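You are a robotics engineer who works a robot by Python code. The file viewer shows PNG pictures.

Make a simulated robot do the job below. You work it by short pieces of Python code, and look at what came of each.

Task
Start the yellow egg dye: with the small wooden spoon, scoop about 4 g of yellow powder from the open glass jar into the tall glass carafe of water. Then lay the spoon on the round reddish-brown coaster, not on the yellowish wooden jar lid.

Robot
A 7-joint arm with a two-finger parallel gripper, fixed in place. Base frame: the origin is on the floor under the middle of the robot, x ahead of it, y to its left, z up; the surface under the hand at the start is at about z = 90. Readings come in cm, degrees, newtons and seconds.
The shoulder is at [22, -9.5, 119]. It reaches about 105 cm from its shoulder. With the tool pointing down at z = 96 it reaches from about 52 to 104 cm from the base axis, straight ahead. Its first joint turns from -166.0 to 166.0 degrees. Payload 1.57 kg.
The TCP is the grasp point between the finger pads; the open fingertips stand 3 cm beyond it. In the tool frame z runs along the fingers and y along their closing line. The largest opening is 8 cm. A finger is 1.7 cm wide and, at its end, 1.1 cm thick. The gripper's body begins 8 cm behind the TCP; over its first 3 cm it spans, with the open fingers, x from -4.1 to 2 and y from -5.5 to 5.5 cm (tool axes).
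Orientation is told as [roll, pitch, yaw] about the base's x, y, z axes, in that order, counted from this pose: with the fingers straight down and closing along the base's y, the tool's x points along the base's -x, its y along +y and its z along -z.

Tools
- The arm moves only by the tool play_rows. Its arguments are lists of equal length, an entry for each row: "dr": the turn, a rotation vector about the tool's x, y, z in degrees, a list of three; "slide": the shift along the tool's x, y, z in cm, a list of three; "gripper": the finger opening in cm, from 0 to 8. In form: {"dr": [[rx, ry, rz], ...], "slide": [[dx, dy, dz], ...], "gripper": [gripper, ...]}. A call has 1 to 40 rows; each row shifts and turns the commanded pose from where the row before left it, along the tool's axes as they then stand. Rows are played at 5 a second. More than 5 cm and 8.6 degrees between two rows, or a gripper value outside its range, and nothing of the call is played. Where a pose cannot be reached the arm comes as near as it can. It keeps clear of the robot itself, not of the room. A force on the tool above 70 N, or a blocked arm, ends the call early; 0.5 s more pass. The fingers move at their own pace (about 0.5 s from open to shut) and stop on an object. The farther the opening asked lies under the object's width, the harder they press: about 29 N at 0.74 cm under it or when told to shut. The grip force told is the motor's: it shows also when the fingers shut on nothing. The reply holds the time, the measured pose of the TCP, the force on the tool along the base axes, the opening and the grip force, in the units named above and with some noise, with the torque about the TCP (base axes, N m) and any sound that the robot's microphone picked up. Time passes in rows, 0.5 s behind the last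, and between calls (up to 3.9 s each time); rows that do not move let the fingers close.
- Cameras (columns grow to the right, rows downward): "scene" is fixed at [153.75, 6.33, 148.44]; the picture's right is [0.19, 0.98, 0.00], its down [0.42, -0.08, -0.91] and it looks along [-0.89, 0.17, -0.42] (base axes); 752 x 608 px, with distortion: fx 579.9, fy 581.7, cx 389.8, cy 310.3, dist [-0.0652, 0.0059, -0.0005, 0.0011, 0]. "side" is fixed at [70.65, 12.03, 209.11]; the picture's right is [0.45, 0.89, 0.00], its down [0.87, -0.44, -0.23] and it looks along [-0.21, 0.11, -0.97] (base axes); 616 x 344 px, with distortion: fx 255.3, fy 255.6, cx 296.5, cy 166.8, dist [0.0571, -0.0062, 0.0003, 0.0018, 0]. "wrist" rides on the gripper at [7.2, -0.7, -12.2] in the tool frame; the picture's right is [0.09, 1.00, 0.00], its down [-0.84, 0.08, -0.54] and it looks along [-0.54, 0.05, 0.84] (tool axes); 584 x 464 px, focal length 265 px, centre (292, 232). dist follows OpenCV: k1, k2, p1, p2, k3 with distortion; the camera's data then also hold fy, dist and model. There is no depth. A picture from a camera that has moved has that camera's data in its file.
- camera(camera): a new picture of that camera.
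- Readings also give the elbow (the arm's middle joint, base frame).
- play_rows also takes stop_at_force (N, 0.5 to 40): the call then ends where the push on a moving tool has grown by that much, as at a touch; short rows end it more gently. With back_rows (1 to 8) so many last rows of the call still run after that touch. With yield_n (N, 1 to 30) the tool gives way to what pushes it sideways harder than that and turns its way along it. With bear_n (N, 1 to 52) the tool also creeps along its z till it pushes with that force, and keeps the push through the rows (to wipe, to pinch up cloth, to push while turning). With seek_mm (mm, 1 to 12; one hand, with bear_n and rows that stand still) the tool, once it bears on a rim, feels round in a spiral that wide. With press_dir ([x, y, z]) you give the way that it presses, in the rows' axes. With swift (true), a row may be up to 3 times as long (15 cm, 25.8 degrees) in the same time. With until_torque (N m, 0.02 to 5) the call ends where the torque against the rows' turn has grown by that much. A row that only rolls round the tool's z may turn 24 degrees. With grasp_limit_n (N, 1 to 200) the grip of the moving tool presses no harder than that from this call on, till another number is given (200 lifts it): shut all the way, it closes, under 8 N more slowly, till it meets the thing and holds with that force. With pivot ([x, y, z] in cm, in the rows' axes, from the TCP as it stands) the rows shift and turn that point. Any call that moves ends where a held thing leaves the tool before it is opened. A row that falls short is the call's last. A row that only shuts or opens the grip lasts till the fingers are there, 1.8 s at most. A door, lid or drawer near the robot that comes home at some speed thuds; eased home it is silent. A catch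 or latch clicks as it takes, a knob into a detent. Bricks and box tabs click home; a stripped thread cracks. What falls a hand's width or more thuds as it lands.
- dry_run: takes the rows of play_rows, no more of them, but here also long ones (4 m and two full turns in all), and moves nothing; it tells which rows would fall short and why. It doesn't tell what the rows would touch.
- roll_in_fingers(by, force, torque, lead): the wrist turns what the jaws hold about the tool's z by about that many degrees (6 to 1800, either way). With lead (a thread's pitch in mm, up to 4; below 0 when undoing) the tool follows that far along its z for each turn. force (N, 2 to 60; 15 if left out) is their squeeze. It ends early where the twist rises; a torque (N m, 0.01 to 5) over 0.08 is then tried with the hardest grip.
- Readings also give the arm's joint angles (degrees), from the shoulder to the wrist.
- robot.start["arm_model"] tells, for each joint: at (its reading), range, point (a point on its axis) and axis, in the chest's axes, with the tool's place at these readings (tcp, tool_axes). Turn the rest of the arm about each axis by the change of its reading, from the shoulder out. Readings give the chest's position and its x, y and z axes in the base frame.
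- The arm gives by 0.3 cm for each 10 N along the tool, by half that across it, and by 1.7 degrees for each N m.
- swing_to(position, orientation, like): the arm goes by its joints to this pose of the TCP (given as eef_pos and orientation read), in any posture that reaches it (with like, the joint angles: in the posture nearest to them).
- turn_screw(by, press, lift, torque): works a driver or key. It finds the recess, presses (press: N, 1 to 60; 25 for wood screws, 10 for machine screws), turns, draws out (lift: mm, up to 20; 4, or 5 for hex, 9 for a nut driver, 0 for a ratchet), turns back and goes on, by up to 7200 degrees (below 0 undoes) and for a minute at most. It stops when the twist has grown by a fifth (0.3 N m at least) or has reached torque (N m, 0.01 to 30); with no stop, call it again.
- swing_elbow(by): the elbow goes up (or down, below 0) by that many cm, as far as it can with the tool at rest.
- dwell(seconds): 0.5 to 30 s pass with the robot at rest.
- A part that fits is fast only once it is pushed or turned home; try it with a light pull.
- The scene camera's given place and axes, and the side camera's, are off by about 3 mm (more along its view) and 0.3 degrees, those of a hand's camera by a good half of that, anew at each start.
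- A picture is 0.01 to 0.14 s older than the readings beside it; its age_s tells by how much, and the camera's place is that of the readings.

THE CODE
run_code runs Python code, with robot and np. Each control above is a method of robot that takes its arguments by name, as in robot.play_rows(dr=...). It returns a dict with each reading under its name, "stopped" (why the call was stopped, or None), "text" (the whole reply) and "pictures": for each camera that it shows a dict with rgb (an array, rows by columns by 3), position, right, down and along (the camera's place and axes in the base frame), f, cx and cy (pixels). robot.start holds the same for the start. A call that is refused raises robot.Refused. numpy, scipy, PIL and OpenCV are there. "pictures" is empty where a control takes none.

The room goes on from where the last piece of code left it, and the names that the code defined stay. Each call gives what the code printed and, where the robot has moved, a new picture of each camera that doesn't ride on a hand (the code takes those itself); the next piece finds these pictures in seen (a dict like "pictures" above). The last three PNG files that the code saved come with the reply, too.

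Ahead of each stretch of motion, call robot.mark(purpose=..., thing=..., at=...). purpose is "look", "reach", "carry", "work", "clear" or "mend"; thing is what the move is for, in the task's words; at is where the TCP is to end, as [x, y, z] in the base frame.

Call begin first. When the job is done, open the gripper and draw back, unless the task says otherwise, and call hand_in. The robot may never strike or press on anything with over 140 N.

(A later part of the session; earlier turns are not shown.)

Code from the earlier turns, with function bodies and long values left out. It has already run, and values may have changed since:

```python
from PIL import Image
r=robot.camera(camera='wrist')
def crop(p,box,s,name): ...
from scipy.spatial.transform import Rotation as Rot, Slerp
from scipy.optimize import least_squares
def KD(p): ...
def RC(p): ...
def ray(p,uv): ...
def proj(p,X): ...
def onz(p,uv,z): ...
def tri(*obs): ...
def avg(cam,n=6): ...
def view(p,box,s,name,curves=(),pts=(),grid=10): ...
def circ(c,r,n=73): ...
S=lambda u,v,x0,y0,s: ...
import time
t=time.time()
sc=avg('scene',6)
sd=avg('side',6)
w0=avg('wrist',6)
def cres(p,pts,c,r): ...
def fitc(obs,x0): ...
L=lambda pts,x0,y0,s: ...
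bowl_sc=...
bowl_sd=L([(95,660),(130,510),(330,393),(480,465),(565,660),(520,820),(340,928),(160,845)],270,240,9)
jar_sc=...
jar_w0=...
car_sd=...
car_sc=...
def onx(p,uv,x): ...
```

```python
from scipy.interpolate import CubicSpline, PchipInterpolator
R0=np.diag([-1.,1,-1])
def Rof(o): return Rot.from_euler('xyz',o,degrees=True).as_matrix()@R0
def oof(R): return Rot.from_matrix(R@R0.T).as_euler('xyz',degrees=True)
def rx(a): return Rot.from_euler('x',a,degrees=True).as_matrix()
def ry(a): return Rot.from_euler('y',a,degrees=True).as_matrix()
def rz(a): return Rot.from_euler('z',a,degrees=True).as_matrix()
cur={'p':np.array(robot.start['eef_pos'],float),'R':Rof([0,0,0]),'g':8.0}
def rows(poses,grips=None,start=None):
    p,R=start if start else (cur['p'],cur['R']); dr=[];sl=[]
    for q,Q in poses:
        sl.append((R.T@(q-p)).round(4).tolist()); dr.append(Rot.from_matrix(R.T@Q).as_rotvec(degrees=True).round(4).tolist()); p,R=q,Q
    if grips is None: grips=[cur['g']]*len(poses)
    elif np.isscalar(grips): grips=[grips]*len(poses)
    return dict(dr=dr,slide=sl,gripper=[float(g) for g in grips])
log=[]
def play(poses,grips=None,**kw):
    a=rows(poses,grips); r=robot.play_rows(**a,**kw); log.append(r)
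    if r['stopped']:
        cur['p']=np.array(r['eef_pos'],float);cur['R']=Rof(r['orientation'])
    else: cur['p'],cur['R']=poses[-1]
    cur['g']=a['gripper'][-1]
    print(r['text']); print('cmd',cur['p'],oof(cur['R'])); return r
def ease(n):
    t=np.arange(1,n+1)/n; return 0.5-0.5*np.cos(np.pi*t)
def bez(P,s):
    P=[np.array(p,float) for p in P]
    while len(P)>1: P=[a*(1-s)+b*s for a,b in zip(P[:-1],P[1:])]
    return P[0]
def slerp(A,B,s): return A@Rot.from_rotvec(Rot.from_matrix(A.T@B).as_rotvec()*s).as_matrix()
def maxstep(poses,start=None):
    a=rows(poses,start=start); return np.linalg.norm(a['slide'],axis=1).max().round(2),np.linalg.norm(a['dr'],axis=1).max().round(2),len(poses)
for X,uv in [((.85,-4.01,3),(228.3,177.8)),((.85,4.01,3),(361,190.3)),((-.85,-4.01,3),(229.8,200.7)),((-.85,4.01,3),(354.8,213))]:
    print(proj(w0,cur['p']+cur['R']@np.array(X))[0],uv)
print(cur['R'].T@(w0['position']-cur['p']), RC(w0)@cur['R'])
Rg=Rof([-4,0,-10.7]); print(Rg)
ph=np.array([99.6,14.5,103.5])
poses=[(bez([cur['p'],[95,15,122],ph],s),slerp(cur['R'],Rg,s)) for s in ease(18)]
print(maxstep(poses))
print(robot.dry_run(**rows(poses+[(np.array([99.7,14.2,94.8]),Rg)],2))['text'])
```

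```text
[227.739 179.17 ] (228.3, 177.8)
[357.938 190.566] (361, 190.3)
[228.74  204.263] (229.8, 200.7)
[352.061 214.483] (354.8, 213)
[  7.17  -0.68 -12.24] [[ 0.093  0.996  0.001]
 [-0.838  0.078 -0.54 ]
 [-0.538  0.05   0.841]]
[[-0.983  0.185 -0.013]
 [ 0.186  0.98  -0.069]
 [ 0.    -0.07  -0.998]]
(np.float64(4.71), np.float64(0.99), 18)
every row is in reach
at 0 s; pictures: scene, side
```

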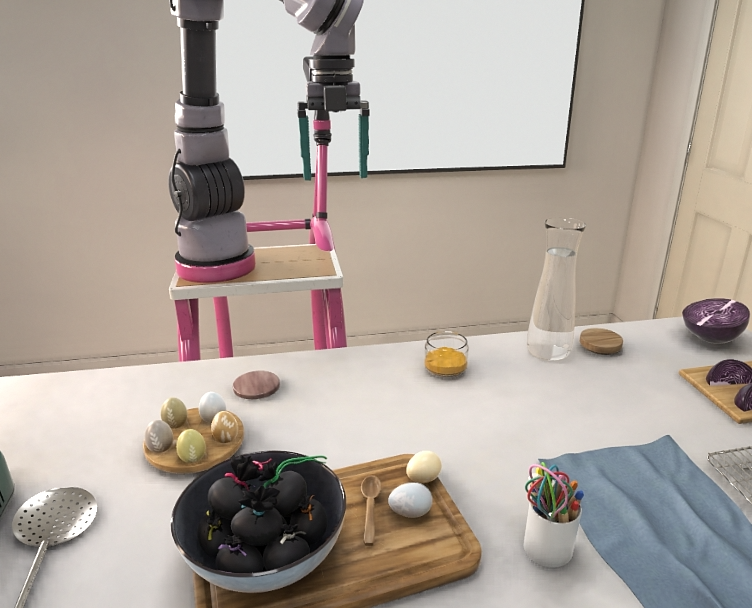

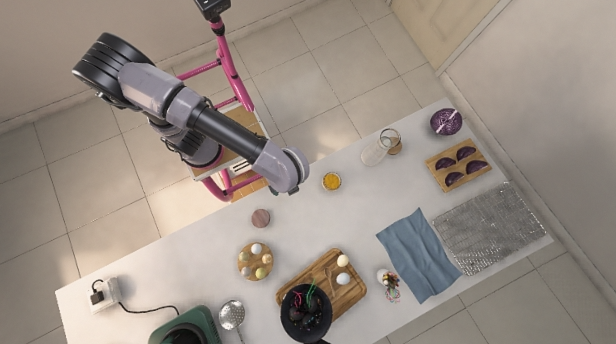

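```python
robot.mark(purpose='reach',thing='small wooden spoon',at=[99.7,14.2,94.8])
ph=np.array([99.6,14.7,102.8])
poses=[(bez([cur['p'],[95,15,122],ph],s),slerp(cur['R'],Rg,s)) for s in ease(19)]
r=play(poses,8-6*ease(19))
w1=avg('wrist',4); sc1=avg('scene',3)
view(w1,(0,0,584,464),2,'a.png',grid=50)
view(w1,(235,10,365,190),6,'b.png')
view(sc1,(300,300,460,560),4,'c.png',grid=20)
```

```text
clock: 5.2
eef_pos: [99.33, 14.6, 103.0]
orientation: [-3.9, 0.2, -10.7]
contact_force: [-0.3, 0.1, -0.5]
moment: [0.0, 0.01, -0.02]
opening: 1.91
grip_force: 0.0
joint angles: [-19.6, 74.9, -6.7, 22.5, -28.7, 102.2, -3.7]
elbow: [62.65, 4.39, 126.55]
joints allow a turn about the tool's z of: [180.0, -170.0]
chest position: [22.19, 0.14, 118.85]
chest axes: [[1.0, 0.0, -0.0012], [0.0, 1.0, 0.0], [0.0012, 0.0, 1.0]]
cmd [ 99.6  14.7 102.8] [ -4.    0.  -10.7]
at 5 s; pictures: scene, side, a.png, b.png, c.png
```

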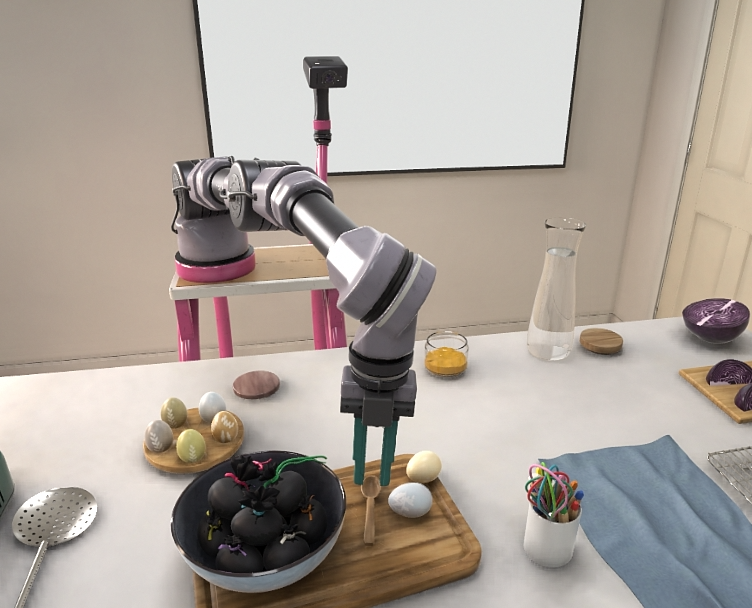

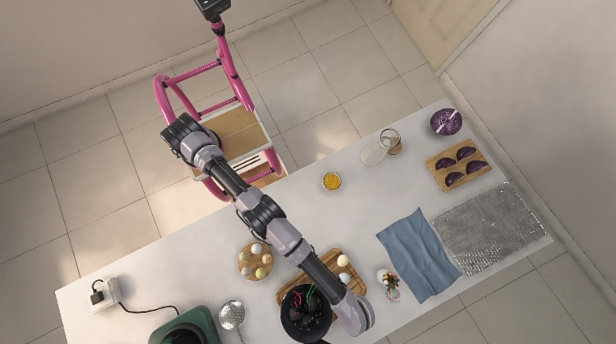

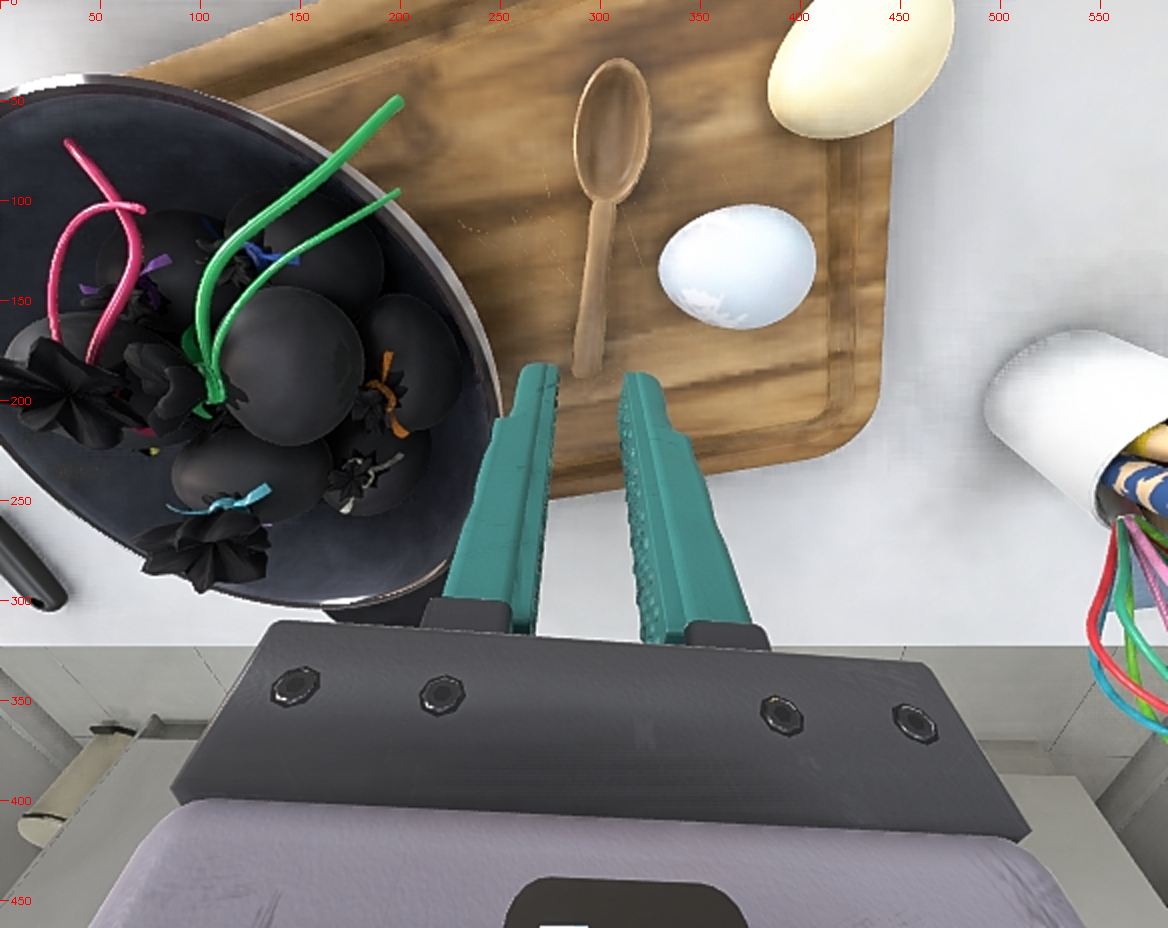

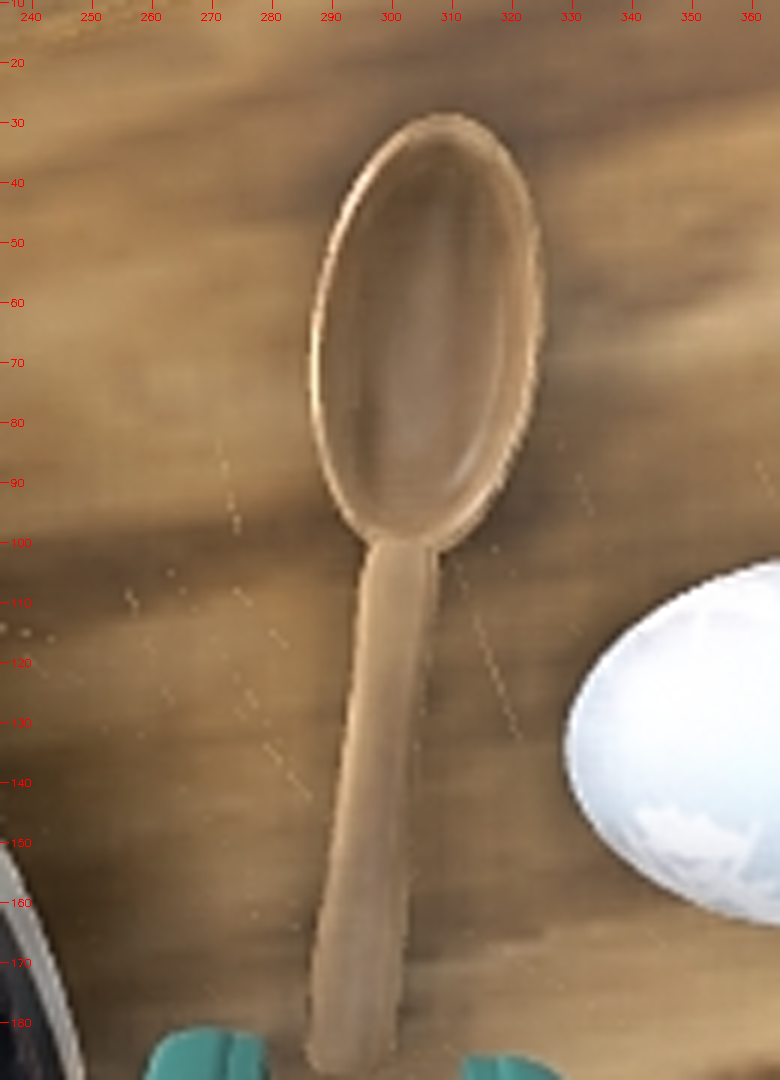

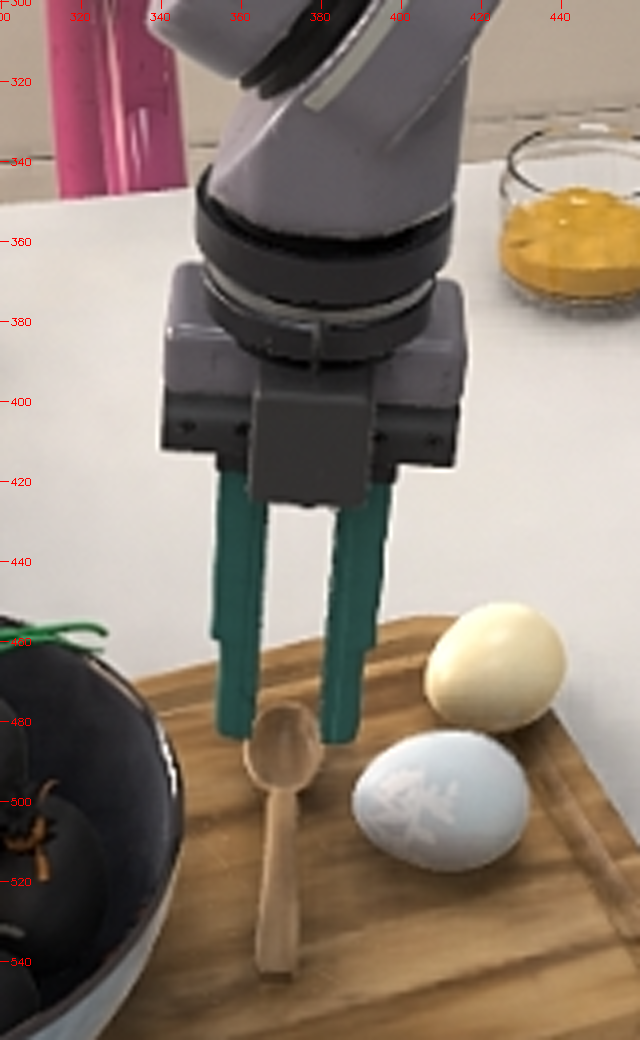

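```python
r1=r
print(w1['position'], Rof(r['orientation']).T@(w1['position']-r['eef_pos']))
W=lambda u,v:S(u,v,235,10,6); C=lambda u,v:S(u,v,345,468,13)
print('tip',tri((sc,C(348,95)),(w1,W(449,113))))
print('neck',tri((sc,C(335,380)),(w1,W(403,540))))
print('end',tri((sc,C(311,975)),(w1,W(349,1074))))
print('g1',tri((sc,S(833,140,160,435,5)),(w1,S(399,99,0,0,2)),(w0,S(217,455,230,225,10))))
print('g2',tri((sc,S(833,117,160,435,5)),(w1,S(398,191,0,0,2))))
p1=np.array(r1['eef_pos']);R1=Rof(r1['orientation'])
def fing(p,R,g):
    out=[]
    for s in(-1,1):
        out.append(np.array([p+R@np.array([x,s*g/2,z]) for x,z in[(-.85,-6),(-.85,3),(.85,3),(.85,-6)]]))
    return out
view(sc1,(345,440,405,500),14,'a.png',curves=fing(p1,R1,1.91))
view(w1,(240,160,350,240),9,'b.png',curves=fing(p1,R1,1.91))
view(sc,(295,150,375,190),12,'c.png',curves=fing(np.array(robot.start['eef_pos']),R0,8.02))
```

```text
[ 92.44  16.29 115.19] [  7.126  -0.447 -12.163]
tip (array([90.39, 16.02, 92.78]), [array([ 0.6, -0. ]), array([-1.3, -0.1])])
neck (array([94.64, 15.18, 92.74]), [array([ 0.7, -0. ]), array([-1.2, -0.1])])
end (array([102.02,  13.76,  92.28]), [array([ 0.9, -0. ]), array([-1.2, -0.1])])
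g1 (array([91.24,  9.55, 96.79]), [array([-0.8, -0.6]), array([-1.4,  3.3]), array([ 1.1, -0.5])])
g2 (array([93.28,  9.71, 99.03]), [array([1. , 0.4]), array([-2.7, -0.6])])
at 5 s; pictures: a.png, b.png, c.png
```

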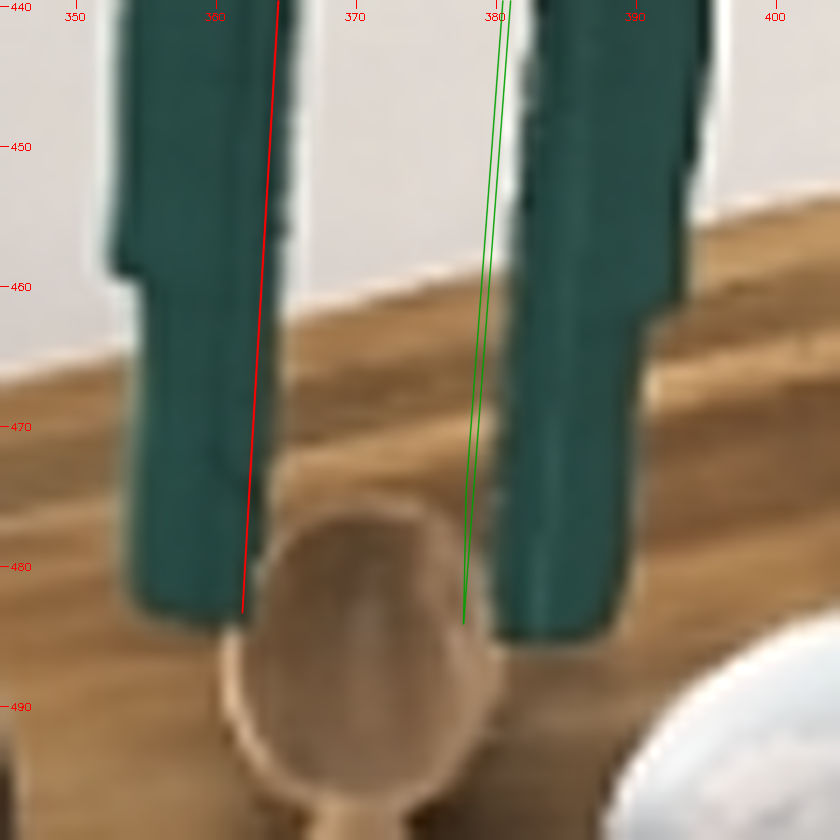

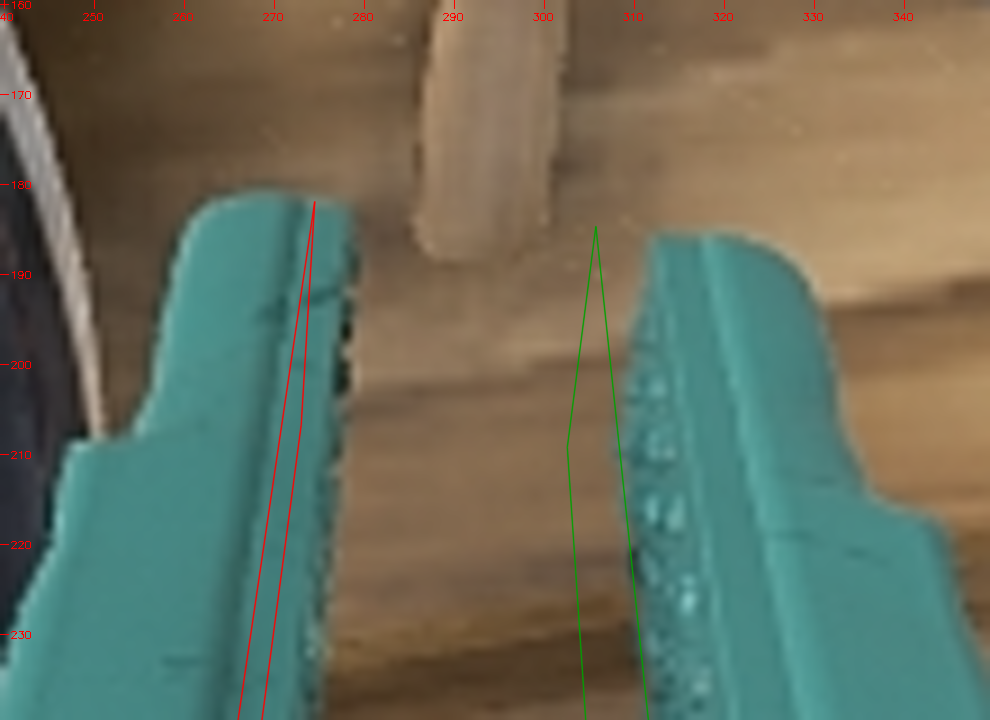

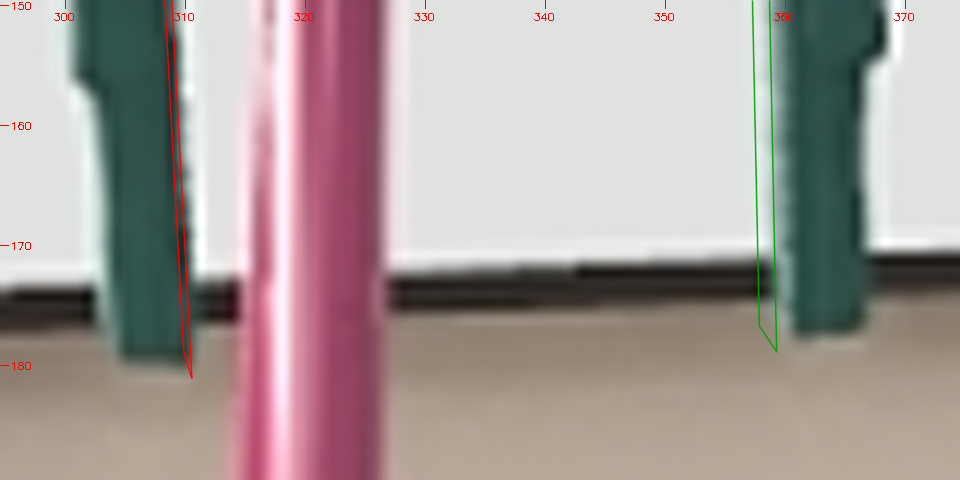

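```python
CT=np.array([7.17,-0.68,-12.24]); CR=RC(w0)@R0   # camera axes in tool
def tool_of(w):
    R=Rot.from_matrix(RC(w).T@CR).as_matrix(); return w['position']-R@CT,R
p1,R1=tool_of(w1); print(p1,oof(R1))
p0,_=tool_of(w0)
def adj(p,e):
    q=dict(p); A=RC(p); q['position']=p['position']+A.T@e[:3]
    A=Rot.from_rotvec(e[3:],degrees=True).as_matrix()@A; q['right'],q['down'],q['along']=A; return q
cams={'sc':sc,'sd':sd,'w0':w0,'w1':w1}
PT={'tip':[('sc',C(348,95)),('w1',W(449,113)),('w0',S(508,321,230,225,10))],
 'neck':[('sc',C(335,380)),('w1',W(403,540)),('w0',S(460,455,230,225,10))],
 'end':[('sc',C(311,975)),('w1',W(349,1074)),('w0',S(388,660,230,225,10))],
 'g2':[('sc',S(830,117,160,435,5)),('w1',S(397,192,0,0,2))],
}
FX=[]
for s,uv in((-1,(228.3,177.8)),(1,(361,190.3))): FX.append(('w0',p0,R0,s,8.02,1,uv))
for s,uv in((-1,(229.8,200.7)),(1,(354.8,213))): FX.append(('w0',p0,R0,s,8.02,-1,uv))
for s,uv in((-1,S(348,201,240,160,9)),(1,S(652,235,240,160,9))): FX.append(('w1',p1,R1,s,1.95,1,uv))
for s,uv in((-1,S(248,630,345,440,14)),(1,S(495,642,345,440,14))): FX.append(('sc',p1,R1,s,1.95,-1,uv))
for s,uv in((-1,S(193,366,295,150,12)),(1,S(793,338,295,150,12))): FX.append(('sc',p0,R0,s,8.02,-1,uv))
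bowl_w1=[S(u,v,0,0,2) for u,v in[(20,85),(100,74),(200,91),(300,135),(380,190),(440,255),(480,325),(498,390),(400,598),(320,609),(200,582),(100,523),(20,442)]]
CI={'jar':([('sc',jar_sc),('w0',jar_w0)],[59.5,35.5,96.1,3.7]),'car':([('sc',car_sc),('sd',car_sd)],[56.8,58.6,117.3,3.7]),
    'bowl':([('sc',bowl_sc),('sd',bowl_sd),('w1',bowl_w1)],[99.9,1,98.6,10.2])}
PT['coaster']=[('sc',(256,382.5)),('w0',S(404,212,0,0,2)),('sd',(260.5,217.5))]
def bundle():
    global E,PX,CX
    pk=list(PT);ck=list(CI)
    x0=np.concatenate([np.zeros(18),[.8,3,.04]]+[tri(*[(cams[c],uv) for c,uv in PT[k]])[0] for k in pk]+[CI[k][1] for k in ck])
    def un(x):
        E={'sc':x[:6],'sd':x[6:12],'w':x[12:18]}
        P={k:x[21+3*i:24+3*i] for i,k in enumerate(pk)};o=21+3*len(pk)
        return E,P,{k:x[o+4*i:o+4+4*i] for i,k in enumerate(ck)}
    def f(d):
        x=x0+d
        E,P,Cc=un(x); cs={k:adj(v,E['w' if k[0]=='w' else k]) for k,v in cams.items()}
        res=[x[:6]/[.25,.25,.4,.25,.25,.25]*.5,x[6:12]/[.25,.25,.4,.25,.25,.25]*.5,x[12:18]/.16*.5,(x[18:21]-[.8,3,.04])/.05*.5]
        for k in pk:
            for c,uv in PT[k]: res.append(proj(cs[c],P[k])[0]-uv)
        for c,p,R,s,g,sx,uv in FX: res.append(proj(cs[c],p+R@np.array([sx*x[18],s*(g/2+x[20]),x[19]]))[0]-uv)
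        for k in ck:
            for c,pts in CI[k][0]: res.append(np.array(cres(cs[c],pts,Cc[k][:3],Cc[k][3]))*(.3 if k=='bowl' else .6))
        return np.concatenate(res)
    s=least_squares(f,np.zeros(len(x0)),loss='soft_l1',max_nfev=25)
    E,PX,CX=un(x0+s.x); print('rms',np.sqrt(np.mean(s.fun**2)),(x0+s.x)[18:21]); print(E);print(PX);print(CX)
bundle()
d=PX['tip']-PX['end']; print(np.linalg.norm(d),np.degrees(np.arctan2(d[1],d[0])))
wa=adj(w1,E['w'])
for uv in[(310,370),(542,300),(362,580),(436,580),(345,730),(420,730),(327,870),(410,870),(312,980),(402,980),(308,1040),(397,1040)]:
    z=92.75 if uv[1]<600 else 92.5 if uv[1]<800 else 92.2
    X=onz(wa,W(*uv),z)-PX['end']; e=d/np.linalg.norm(d); print(uv,round(X@e,2),round(X@np.cross([0,0,1],e),2))
print(onx(adj(sc,E['sc']),C(311,1010),PX['end'][0]))
```

```text
[ 99.465  14.8   102.938] [ -3.93   -0.043 -10.69 ]
rms 0.29747089567818424 [0.805 3.018 0.098]
{'sc': array([0.14 , 0.048, 0.367, 0.02 , 0.13 , 0.235]), 'sd': array([-0.007,  0.053, -0.08 ,  0.12 ,  0.043,  0.086]), 'w': array([-0.209,  0.11 , -0.153,  0.049, -0.35 ,  0.278])}
{'tip': array([90.387, 15.955, 92.784]), 'neck': array([94.674, 15.143, 92.803]), 'end': array([102.093,  13.769,  92.433]), 'g2': array([93.394,  9.633, 99.143]), 'coaster': array([59.214, -0.696, 90.615])}
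{'jar': array([59.484, 35.518, 96.122,  3.699]), 'car': array([ 56.898,  58.249, 117.336,   3.708]), 'bowl': array([100.088,   1.267,  98.667,  10.155])}
11.913620004011683 169.42043628094146
(310, 370) 9.28 1.36
(542, 300) 10.26 -1.33
(362, 580) 7.02 0.48
(436, 580) 7.12 -0.47
(345, 730) 5.09 0.53
(420, 730) 5.21 -0.49
(327, 870) 3.05 0.61
(410, 870) 3.19 -0.59
(312, 980) 1.36 0.69
(402, 980) 1.53 -0.67
(308, 1040) 0.39 0.66
(397, 1040) 0.56 -0.71
[102.093  13.738  91.977]
at 5 s; pictures: none, as the robot has not moved
```

```python
Rg=Rof([-3.5,0,-10.6]); e=d/np.linalg.norm(d)
gp=PX['end']+2.3*e; gp[2]=92.3
pg=gp-2.75*Rg[:,2]; print(pg)
robot.mark(purpose='reach',thing='small wooden spoon',at=pg.round(1).tolist())
tgt=pg-1.2*Rg[:,2]+[0.05,0,0]
poses=[(bez([cur['p'],tgt],s),slerp(cur['R'],Rg,s)) for s in ease(8)]
r=play(poses)
def wpic(n=3):
    w=avg('wrist',n); p,R=tool_of(w); print('tool',p,oof(R)); return adj(w,E['w']),p,R
def spic(n=3): return adj(avg('scene',n),E['sc'])
w2,p2,R2=wpic(); s2=spic()
line=np.array([PX['tip'],PX['neck'],PX['end']])
view(w2,(190,0,400,300),3.5,'a.png',curves=fing(p2,R2,2.1)+[line],grid=20)
view(s2,(325,460,425,560),10,'b.png',curves=fing(p2,R2,2.1)+[line])
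print((line-p2)@R2)
```

```text
[99.864 14.356 95.045]
clock: 7.2
eef_pos: [99.67, 14.55, 96.27]
orientation: [-3.5, -0.1, -10.8]
contact_force: [0.1, -0.6, 0.2]
moment: [0.03, -0.01, -0.05]
opening: 1.91
grip_force: 0.1
joint angles: [-19.1, 78.1, -5.2, 25.5, -25.9, 93.2, 0.4]
elbow: [63.05, 4.14, 123.73]
joints allow a turn about the tool's z of: [180.0, -170.0]
chest position: [22.19, 0.14, 118.84]
chest axes: [[1.0, 0.0, -0.0013], [0.0, 1.0, 0.0], [0.0013, 0.0, 1.0]]
cmd [99.927 14.428 96.243] [ -3.5   0.  -10.6]
tool [99.854 14.558 96.266] [ -3.414  -0.276 -10.707]
[[ 9.578 -0.181  3.453]
 [ 5.215 -0.181  3.455]
 [-2.328 -0.13   3.858]]
at 7 s; pictures: scene, side, a.png, b.png
```

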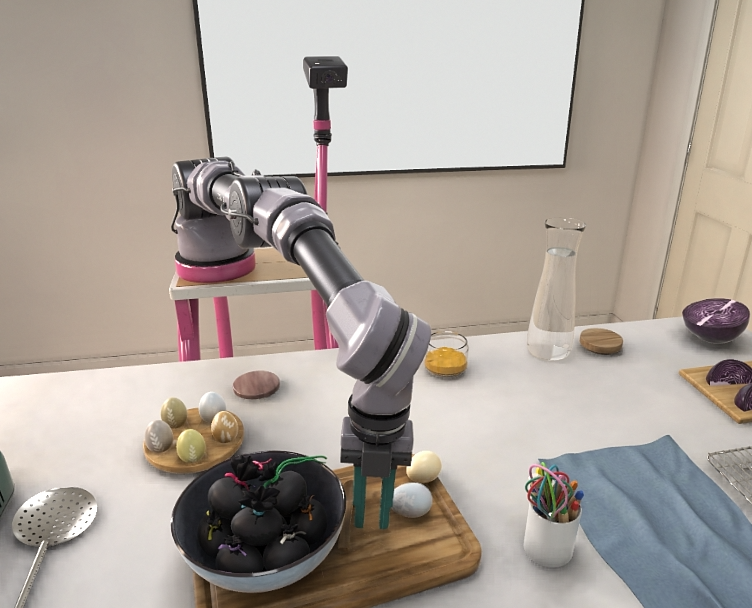

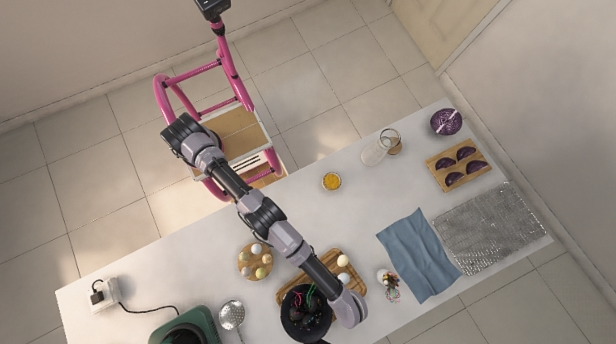

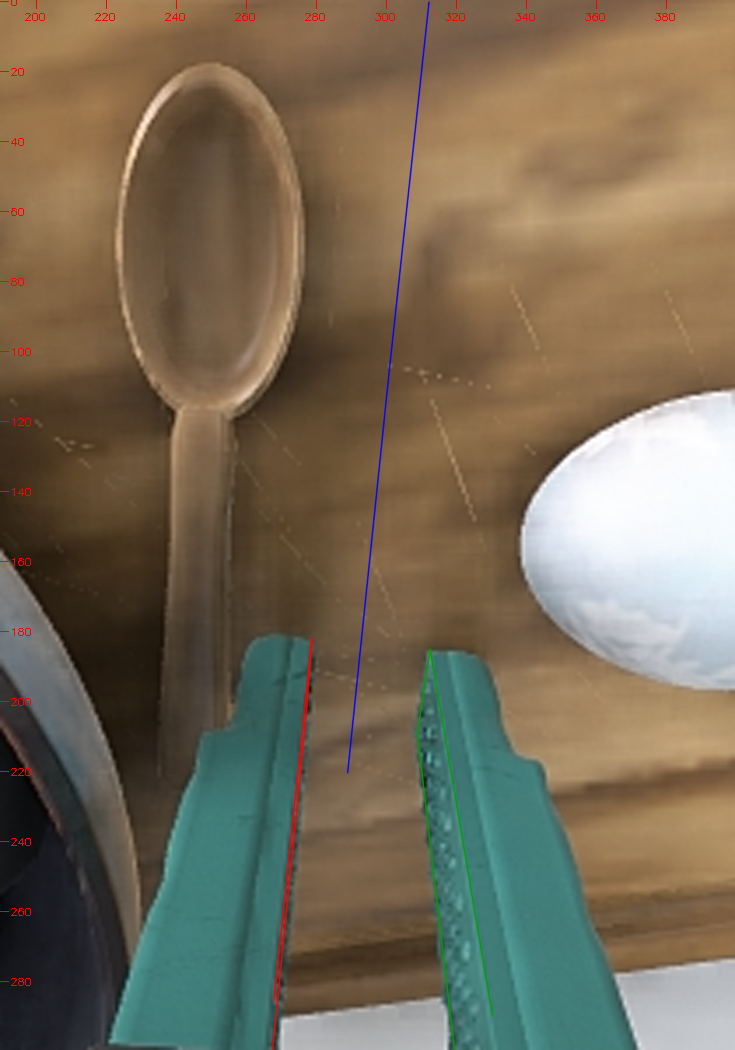

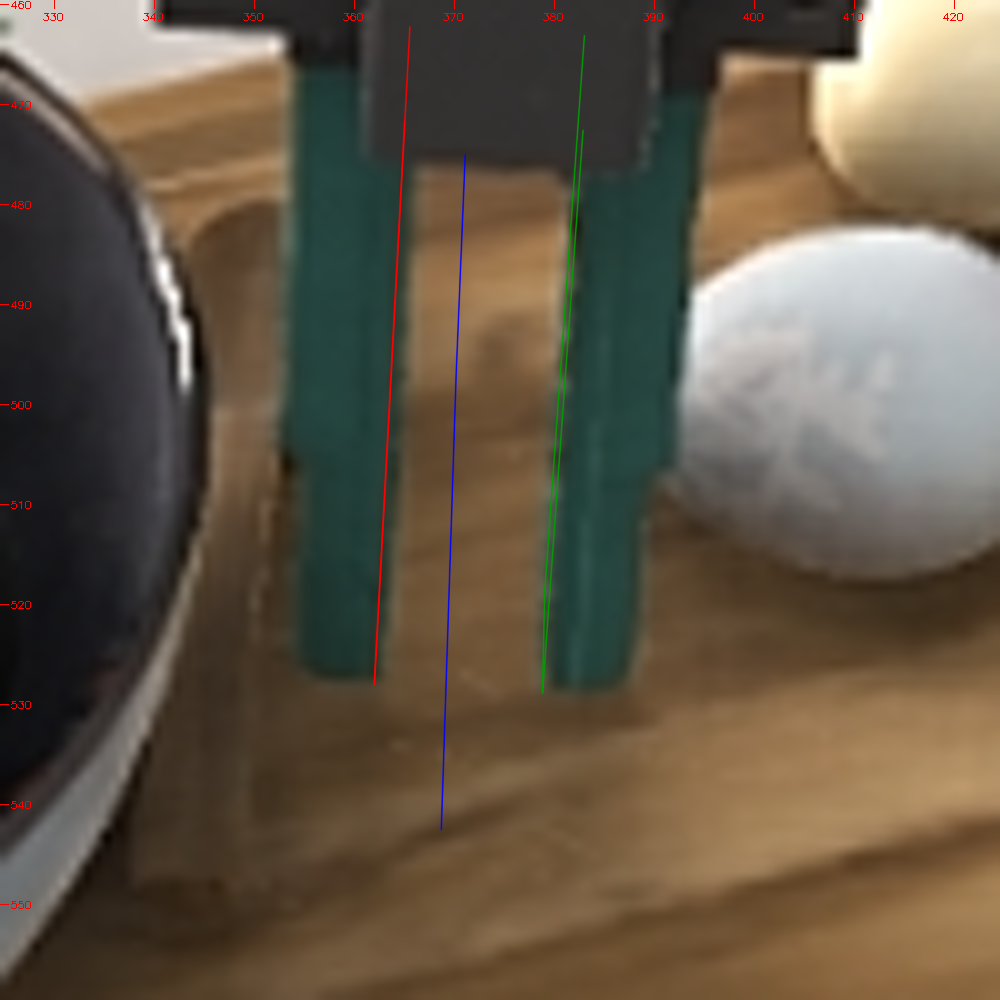

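```python
V=lambda u,v:S(u,v,190,0,3.5)
tip=onz(w2,V(211,62),92.784); neck=onz(w2,V(203,408),92.803); print(tip,neck,np.linalg.norm(tip-neck))
print(onz(w2,V(197,680),92.55), onz(s2,S(183,882,325,460,10),92.43))
view(w2,(0,0,584,464),2,'a.png',grid=50)
df=np.abs(s2['rgb'].astype(int)-sc['rgb']).sum(2).clip(0,255).astype(np.uint8)
Image.fromarray(df).save('b.png')
q=dict(s2); q['rgb']=(255*(s2['rgb']/255.*1.8).clip(0,1)**.8).astype(np.uint8)
view(q,(315,460,405,570),9,'c.png')
```

```text
[90.732 13.002 92.784] [95.016 12.126 92.803] 4.3730156224844885
[99.828 11.093 92.55 ] [102.338  10.546  92.43 ]
at 7 s; pictures: a.png, b.png, c.png
```

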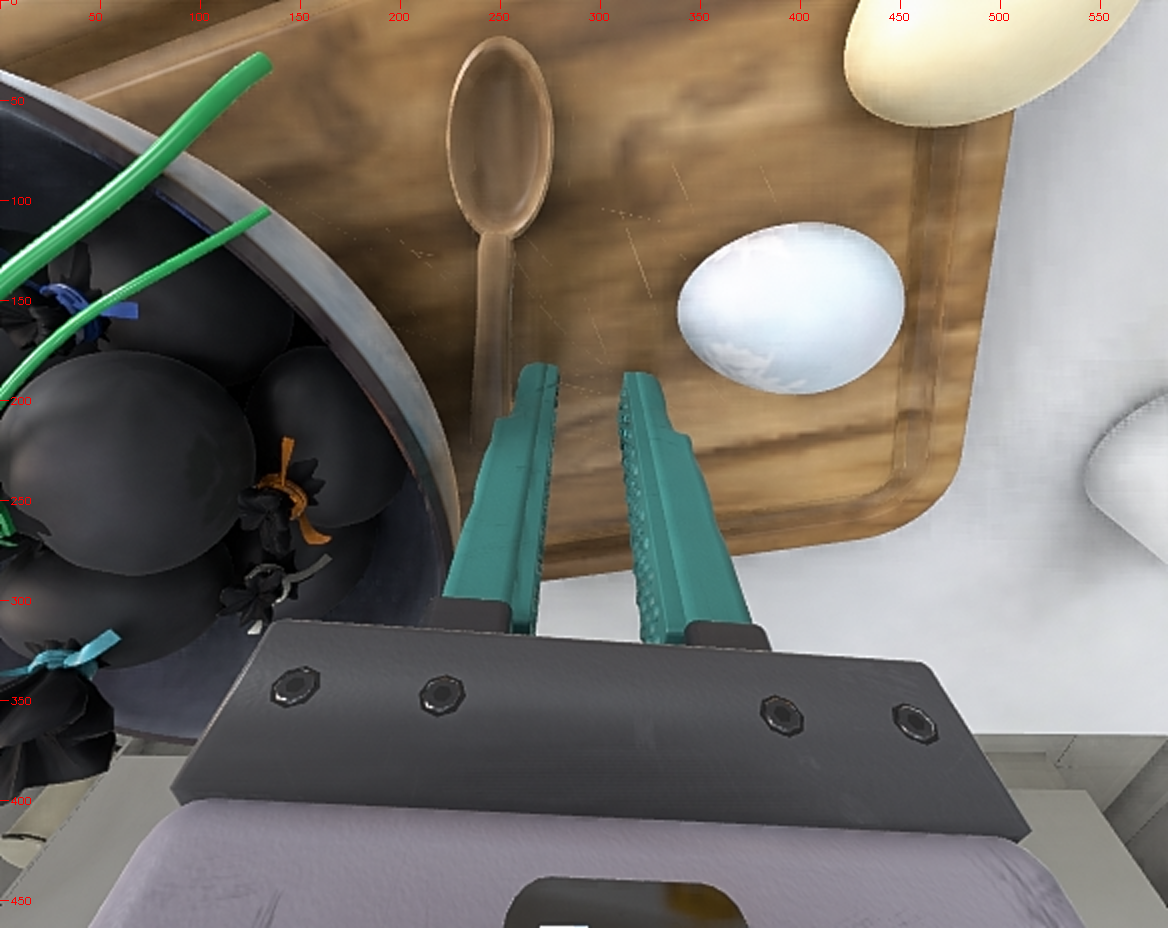

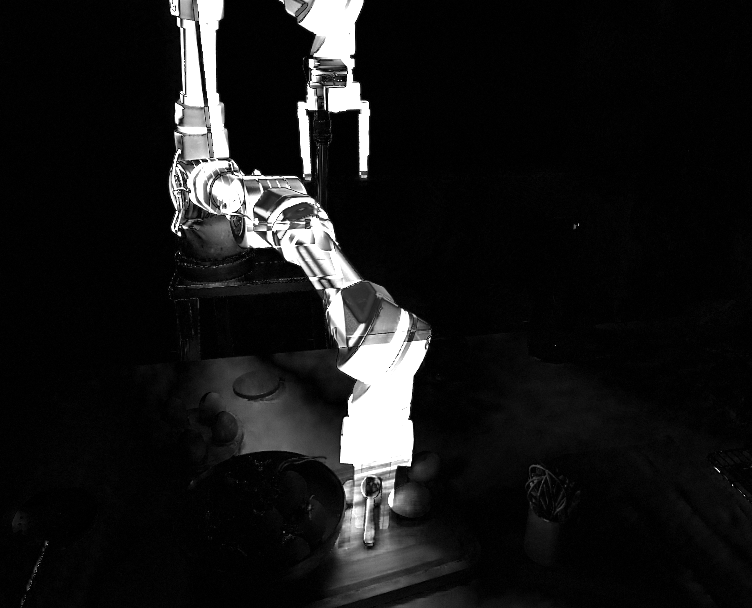

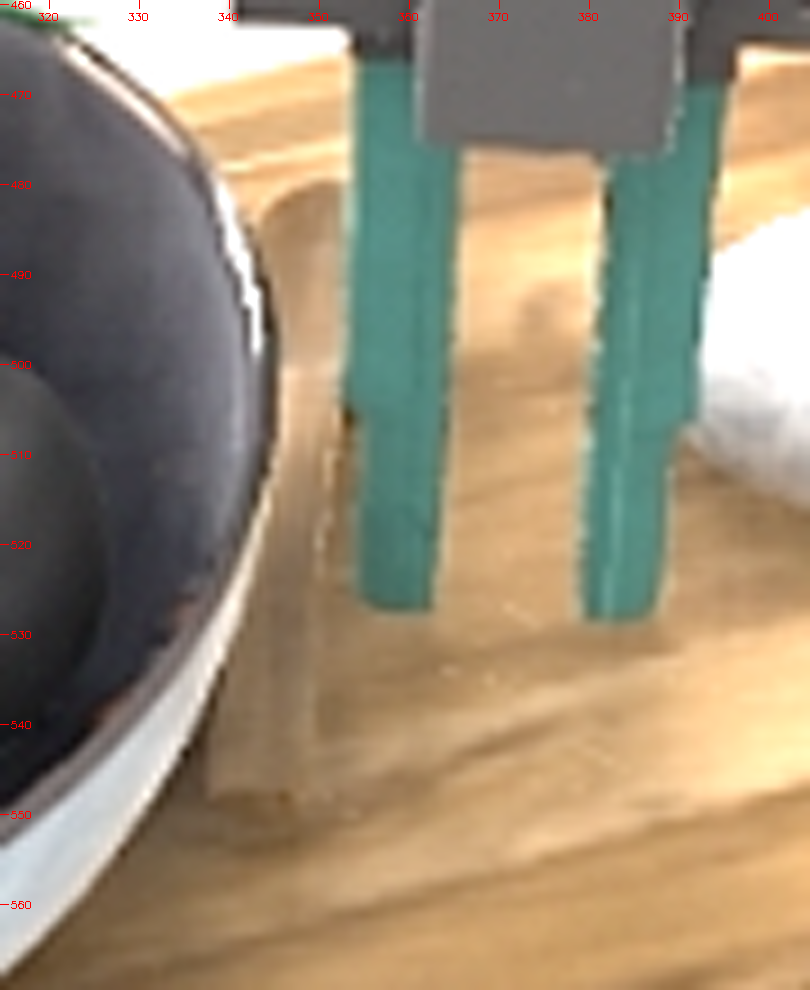

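```python
end=np.array([102.37,10.57,92.43]); e2=tip-end; e2[2]=0; e2/=np.linalg.norm(e2); az=np.degrees(np.arctan2(e2[1],e2[0])); print(az)
bc=CX['bowl']; prof=np.array([(92,5.2),(93,7.0),(94,8.1),(95,8.9),(96,9.45),(97,9.85),(98,10.1),(98.8,10.17)])
cv=[circ([bc[0],bc[1],z],r) for z,r in prof]
view(s2,(160,435,400,605),4,'a.png',curves=cv,grid=20)
view(w2,(0,0,300,330),3,'b.png',curves=cv,grid=20)
def Rsp(az,lean,roll=0):
    # tool x toward azimuth az; lean>0: hand leans toward the spoon's bowl; roll>0: hand leans to the spoon's right
    return rz(az)@rx(roll)@ry(lean)@np.diag([1.,-1,-1])
print(oof(Rsp(169.4,0,3.5)))
def fpts(p,R,g):
    P=[(x,s*(g/2+.1+t*(1.1 if z>-.5 else 1.45)),z) for x in(-.87,0,.87) for s in(-1,1) for t in(0,1) for z in np.arange(3,-8.1,-.25)]
    return p+np.array(P)@R.T
zz=np.linspace(92,98.8,70); rr=np.interp(zz,prof[:,0],prof[:,1])
G=np.array([[91.3,9.6,96.8],PX['g2']])
def clr(p,R,g):
    P=fpts(p,R,g); rad=np.hypot(P[:,0]-bc[0],P[:,1]-bc[1])
    dd=np.hypot(rad[:,None]-rr,P[:,2:3]-zz).min(1)*np.where((P[:,2]<98.8)&(rad<np.interp(P[:,2],zz,rr)),-1,1)
    eg=(np.linalg.norm((P-[97.2,20.05,94])/[2.2,2.95,2.2],axis=1).min()-1)*2.5
    return np.array([dd.min(),np.linalg.norm(P[:,None]-G,axis=2).min(),eg,P[:,2].min()])
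print('now',clr(p2,R2,1.9))
for lean in(15,18,22,25):
  for roll in(3,5,7):
    R=Rsp(az,lean,roll); f=end+6.2*e2; f[2]=92.45
    print(lean,roll,clr(f-3*R[:,2],R,1.6))
```

```text
168.195658148523
[ -3.5   0.  -10.6]
now [ 0.652  5.864  1.269 93.139]
15 3 [-0.205  0.793  2.755 92.12 ]
15 5 [-0.09   1.004  2.664 92.051]
15 7 [ 0.039  1.214  2.539 91.983]
18 3 [-0.05   0.793  2.761 92.077]
18 5 [ 0.082  1.024  2.678 92.008]
18 7 [ 0.179  1.242  2.555 91.939]
22 3 [ 0.189  0.785  2.767 92.02 ]
22 5 [ 0.276  0.999  2.691 91.951]
22 7 [ 0.37   1.207  2.558 91.883]
25 3 [ 0.346  0.801  2.759 91.978]
25 5 [ 0.427  1.032  2.694 91.909]
25 7 [ 0.505  1.256  2.562 91.841]
at 7 s; pictures: a.png, b.png
```

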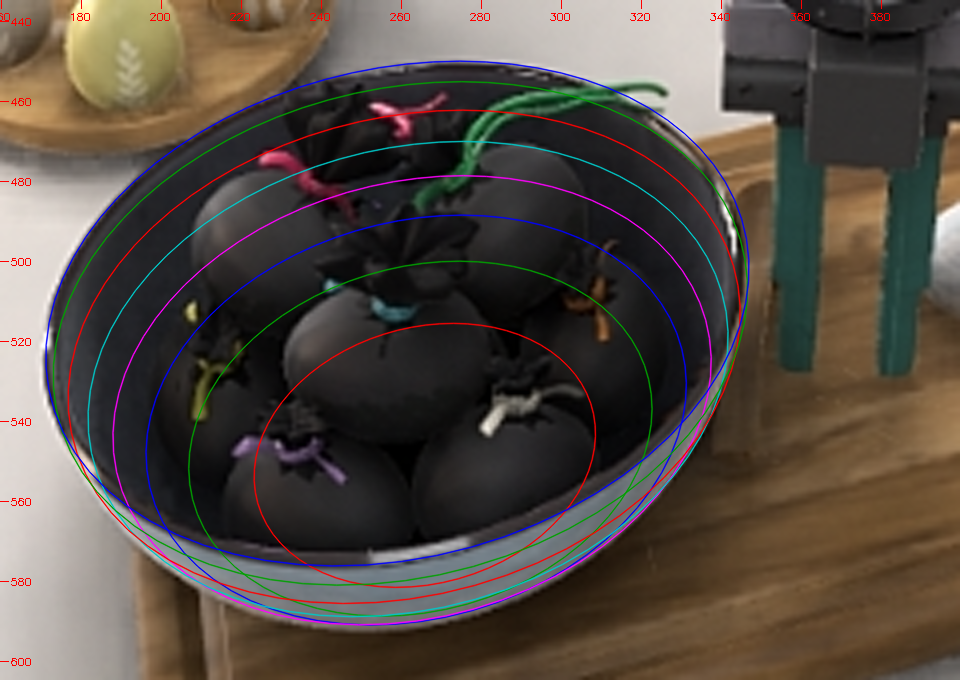

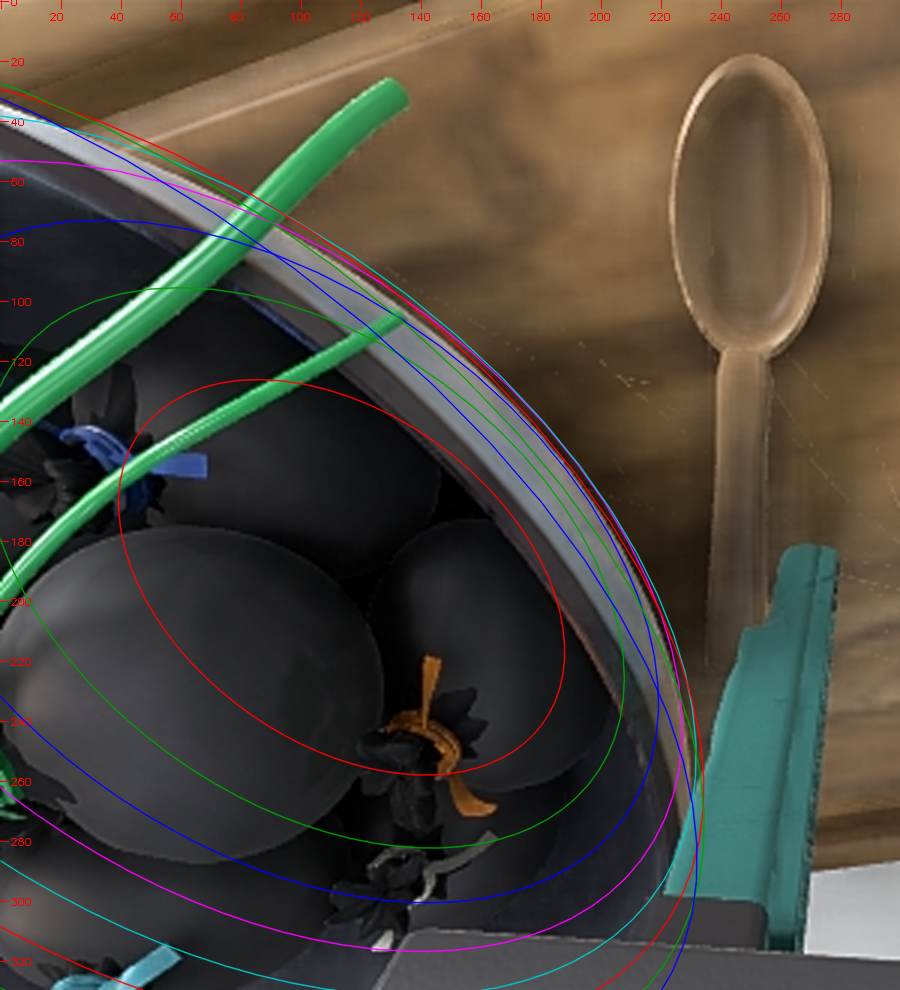

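```python
Rn=Rsp(az,27,5); fn=end+6.25*e2; fn[2]=92.55
print(clr(fn-3*Rn[:,2],Rn,1.6))
f0=cur['p']+3*cur['R'][:,2]; f1=fn-1.6*Rn[:,2]
poses=[]
for s in ease(11):
    R=slerp(cur['R'],Rn,s); f=bez([f0,[96.3,14.2,94.2],f1],s); poses.append((f-3*R[:,2],R))
cl=np.array([clr(p,R,1.7) for p,R in poses]); print(cl,maxstep(poses))
assert cl[:,0].min()>.4 and cl[:,2].min()>.6
robot.mark(purpose='mend',thing='small wooden spoon, which has shifted under the rim of the big bowl',at=(fn-3*Rn[:,2]).round(1).tolist())
r=play(poses,1.7)
w3,p3,R3=wpic(); s3=spic()
line=np.array([tip,neck,end])
view(w3,(170,0,400,320),3.3,'a.png',curves=fing(p3,R3,1.8)+[line],grid=20)
view(s3,(315,450,415,560),9,'b.png',curves=fing(p3,R3,1.8)+[line])
print((line-p3)@R3)
```

```text
[ 0.516  0.972  2.7   91.982]
[[ 0.631  5.777  1.339 93.152]
 [ 0.651  5.301  1.073 93.229]
 [ 0.702  4.609  0.803 93.335]
 [ 0.764  3.823  0.719 93.442]
 [ 0.824  3.075  0.922 93.523]
 [ 0.856  2.471  1.293 93.561]
 [ 0.838  2.063  1.674 93.555]
 [ 0.781  1.606  2.073 93.514]
 [ 0.706  1.298  2.377 93.46 ]
 [ 0.645  1.018  2.584 93.415]
 [ 0.619  0.927  2.657 93.398]] (np.float64(0.91), np.float64(3.84), 11)
clock: 9.8
eef_pos: [94.13, 12.77, 96.88]
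orientation: [-5.4, -26.8, -9.4]
contact_force: [0.5, 0.1, 0.3]
moment: [-0.03, -0.01, 0.0]
opening: 1.59
grip_force: 0.0
joint angles: [-32.7, 55.0, -16.6, 81.4, -21.3, 30.1, 39.5]
elbow: [54.91, 9.72, 140.74]
joints allow a turn about the tool's z of: [200.0, -240.0]
chest position: [22.17, 0.16, 118.85]
chest axes: [[1.0, 0.0, -0.0011], [0.0, 1.0, -0.0002], [0.0011, 0.0002, 1.0]]
cmd [94.281 12.625 96.633] [ -5.608 -26.889  -9.262]
tool [94.166 12.818 96.782] [ -5.235 -26.821  -9.354]
[[ 4.855 -0.19   2.051]
 [ 0.947 -0.179  4.013]
 [-5.586 -0.178  7.75 ]]
at 10 s; pictures: scene, side, a.png, b.png
```

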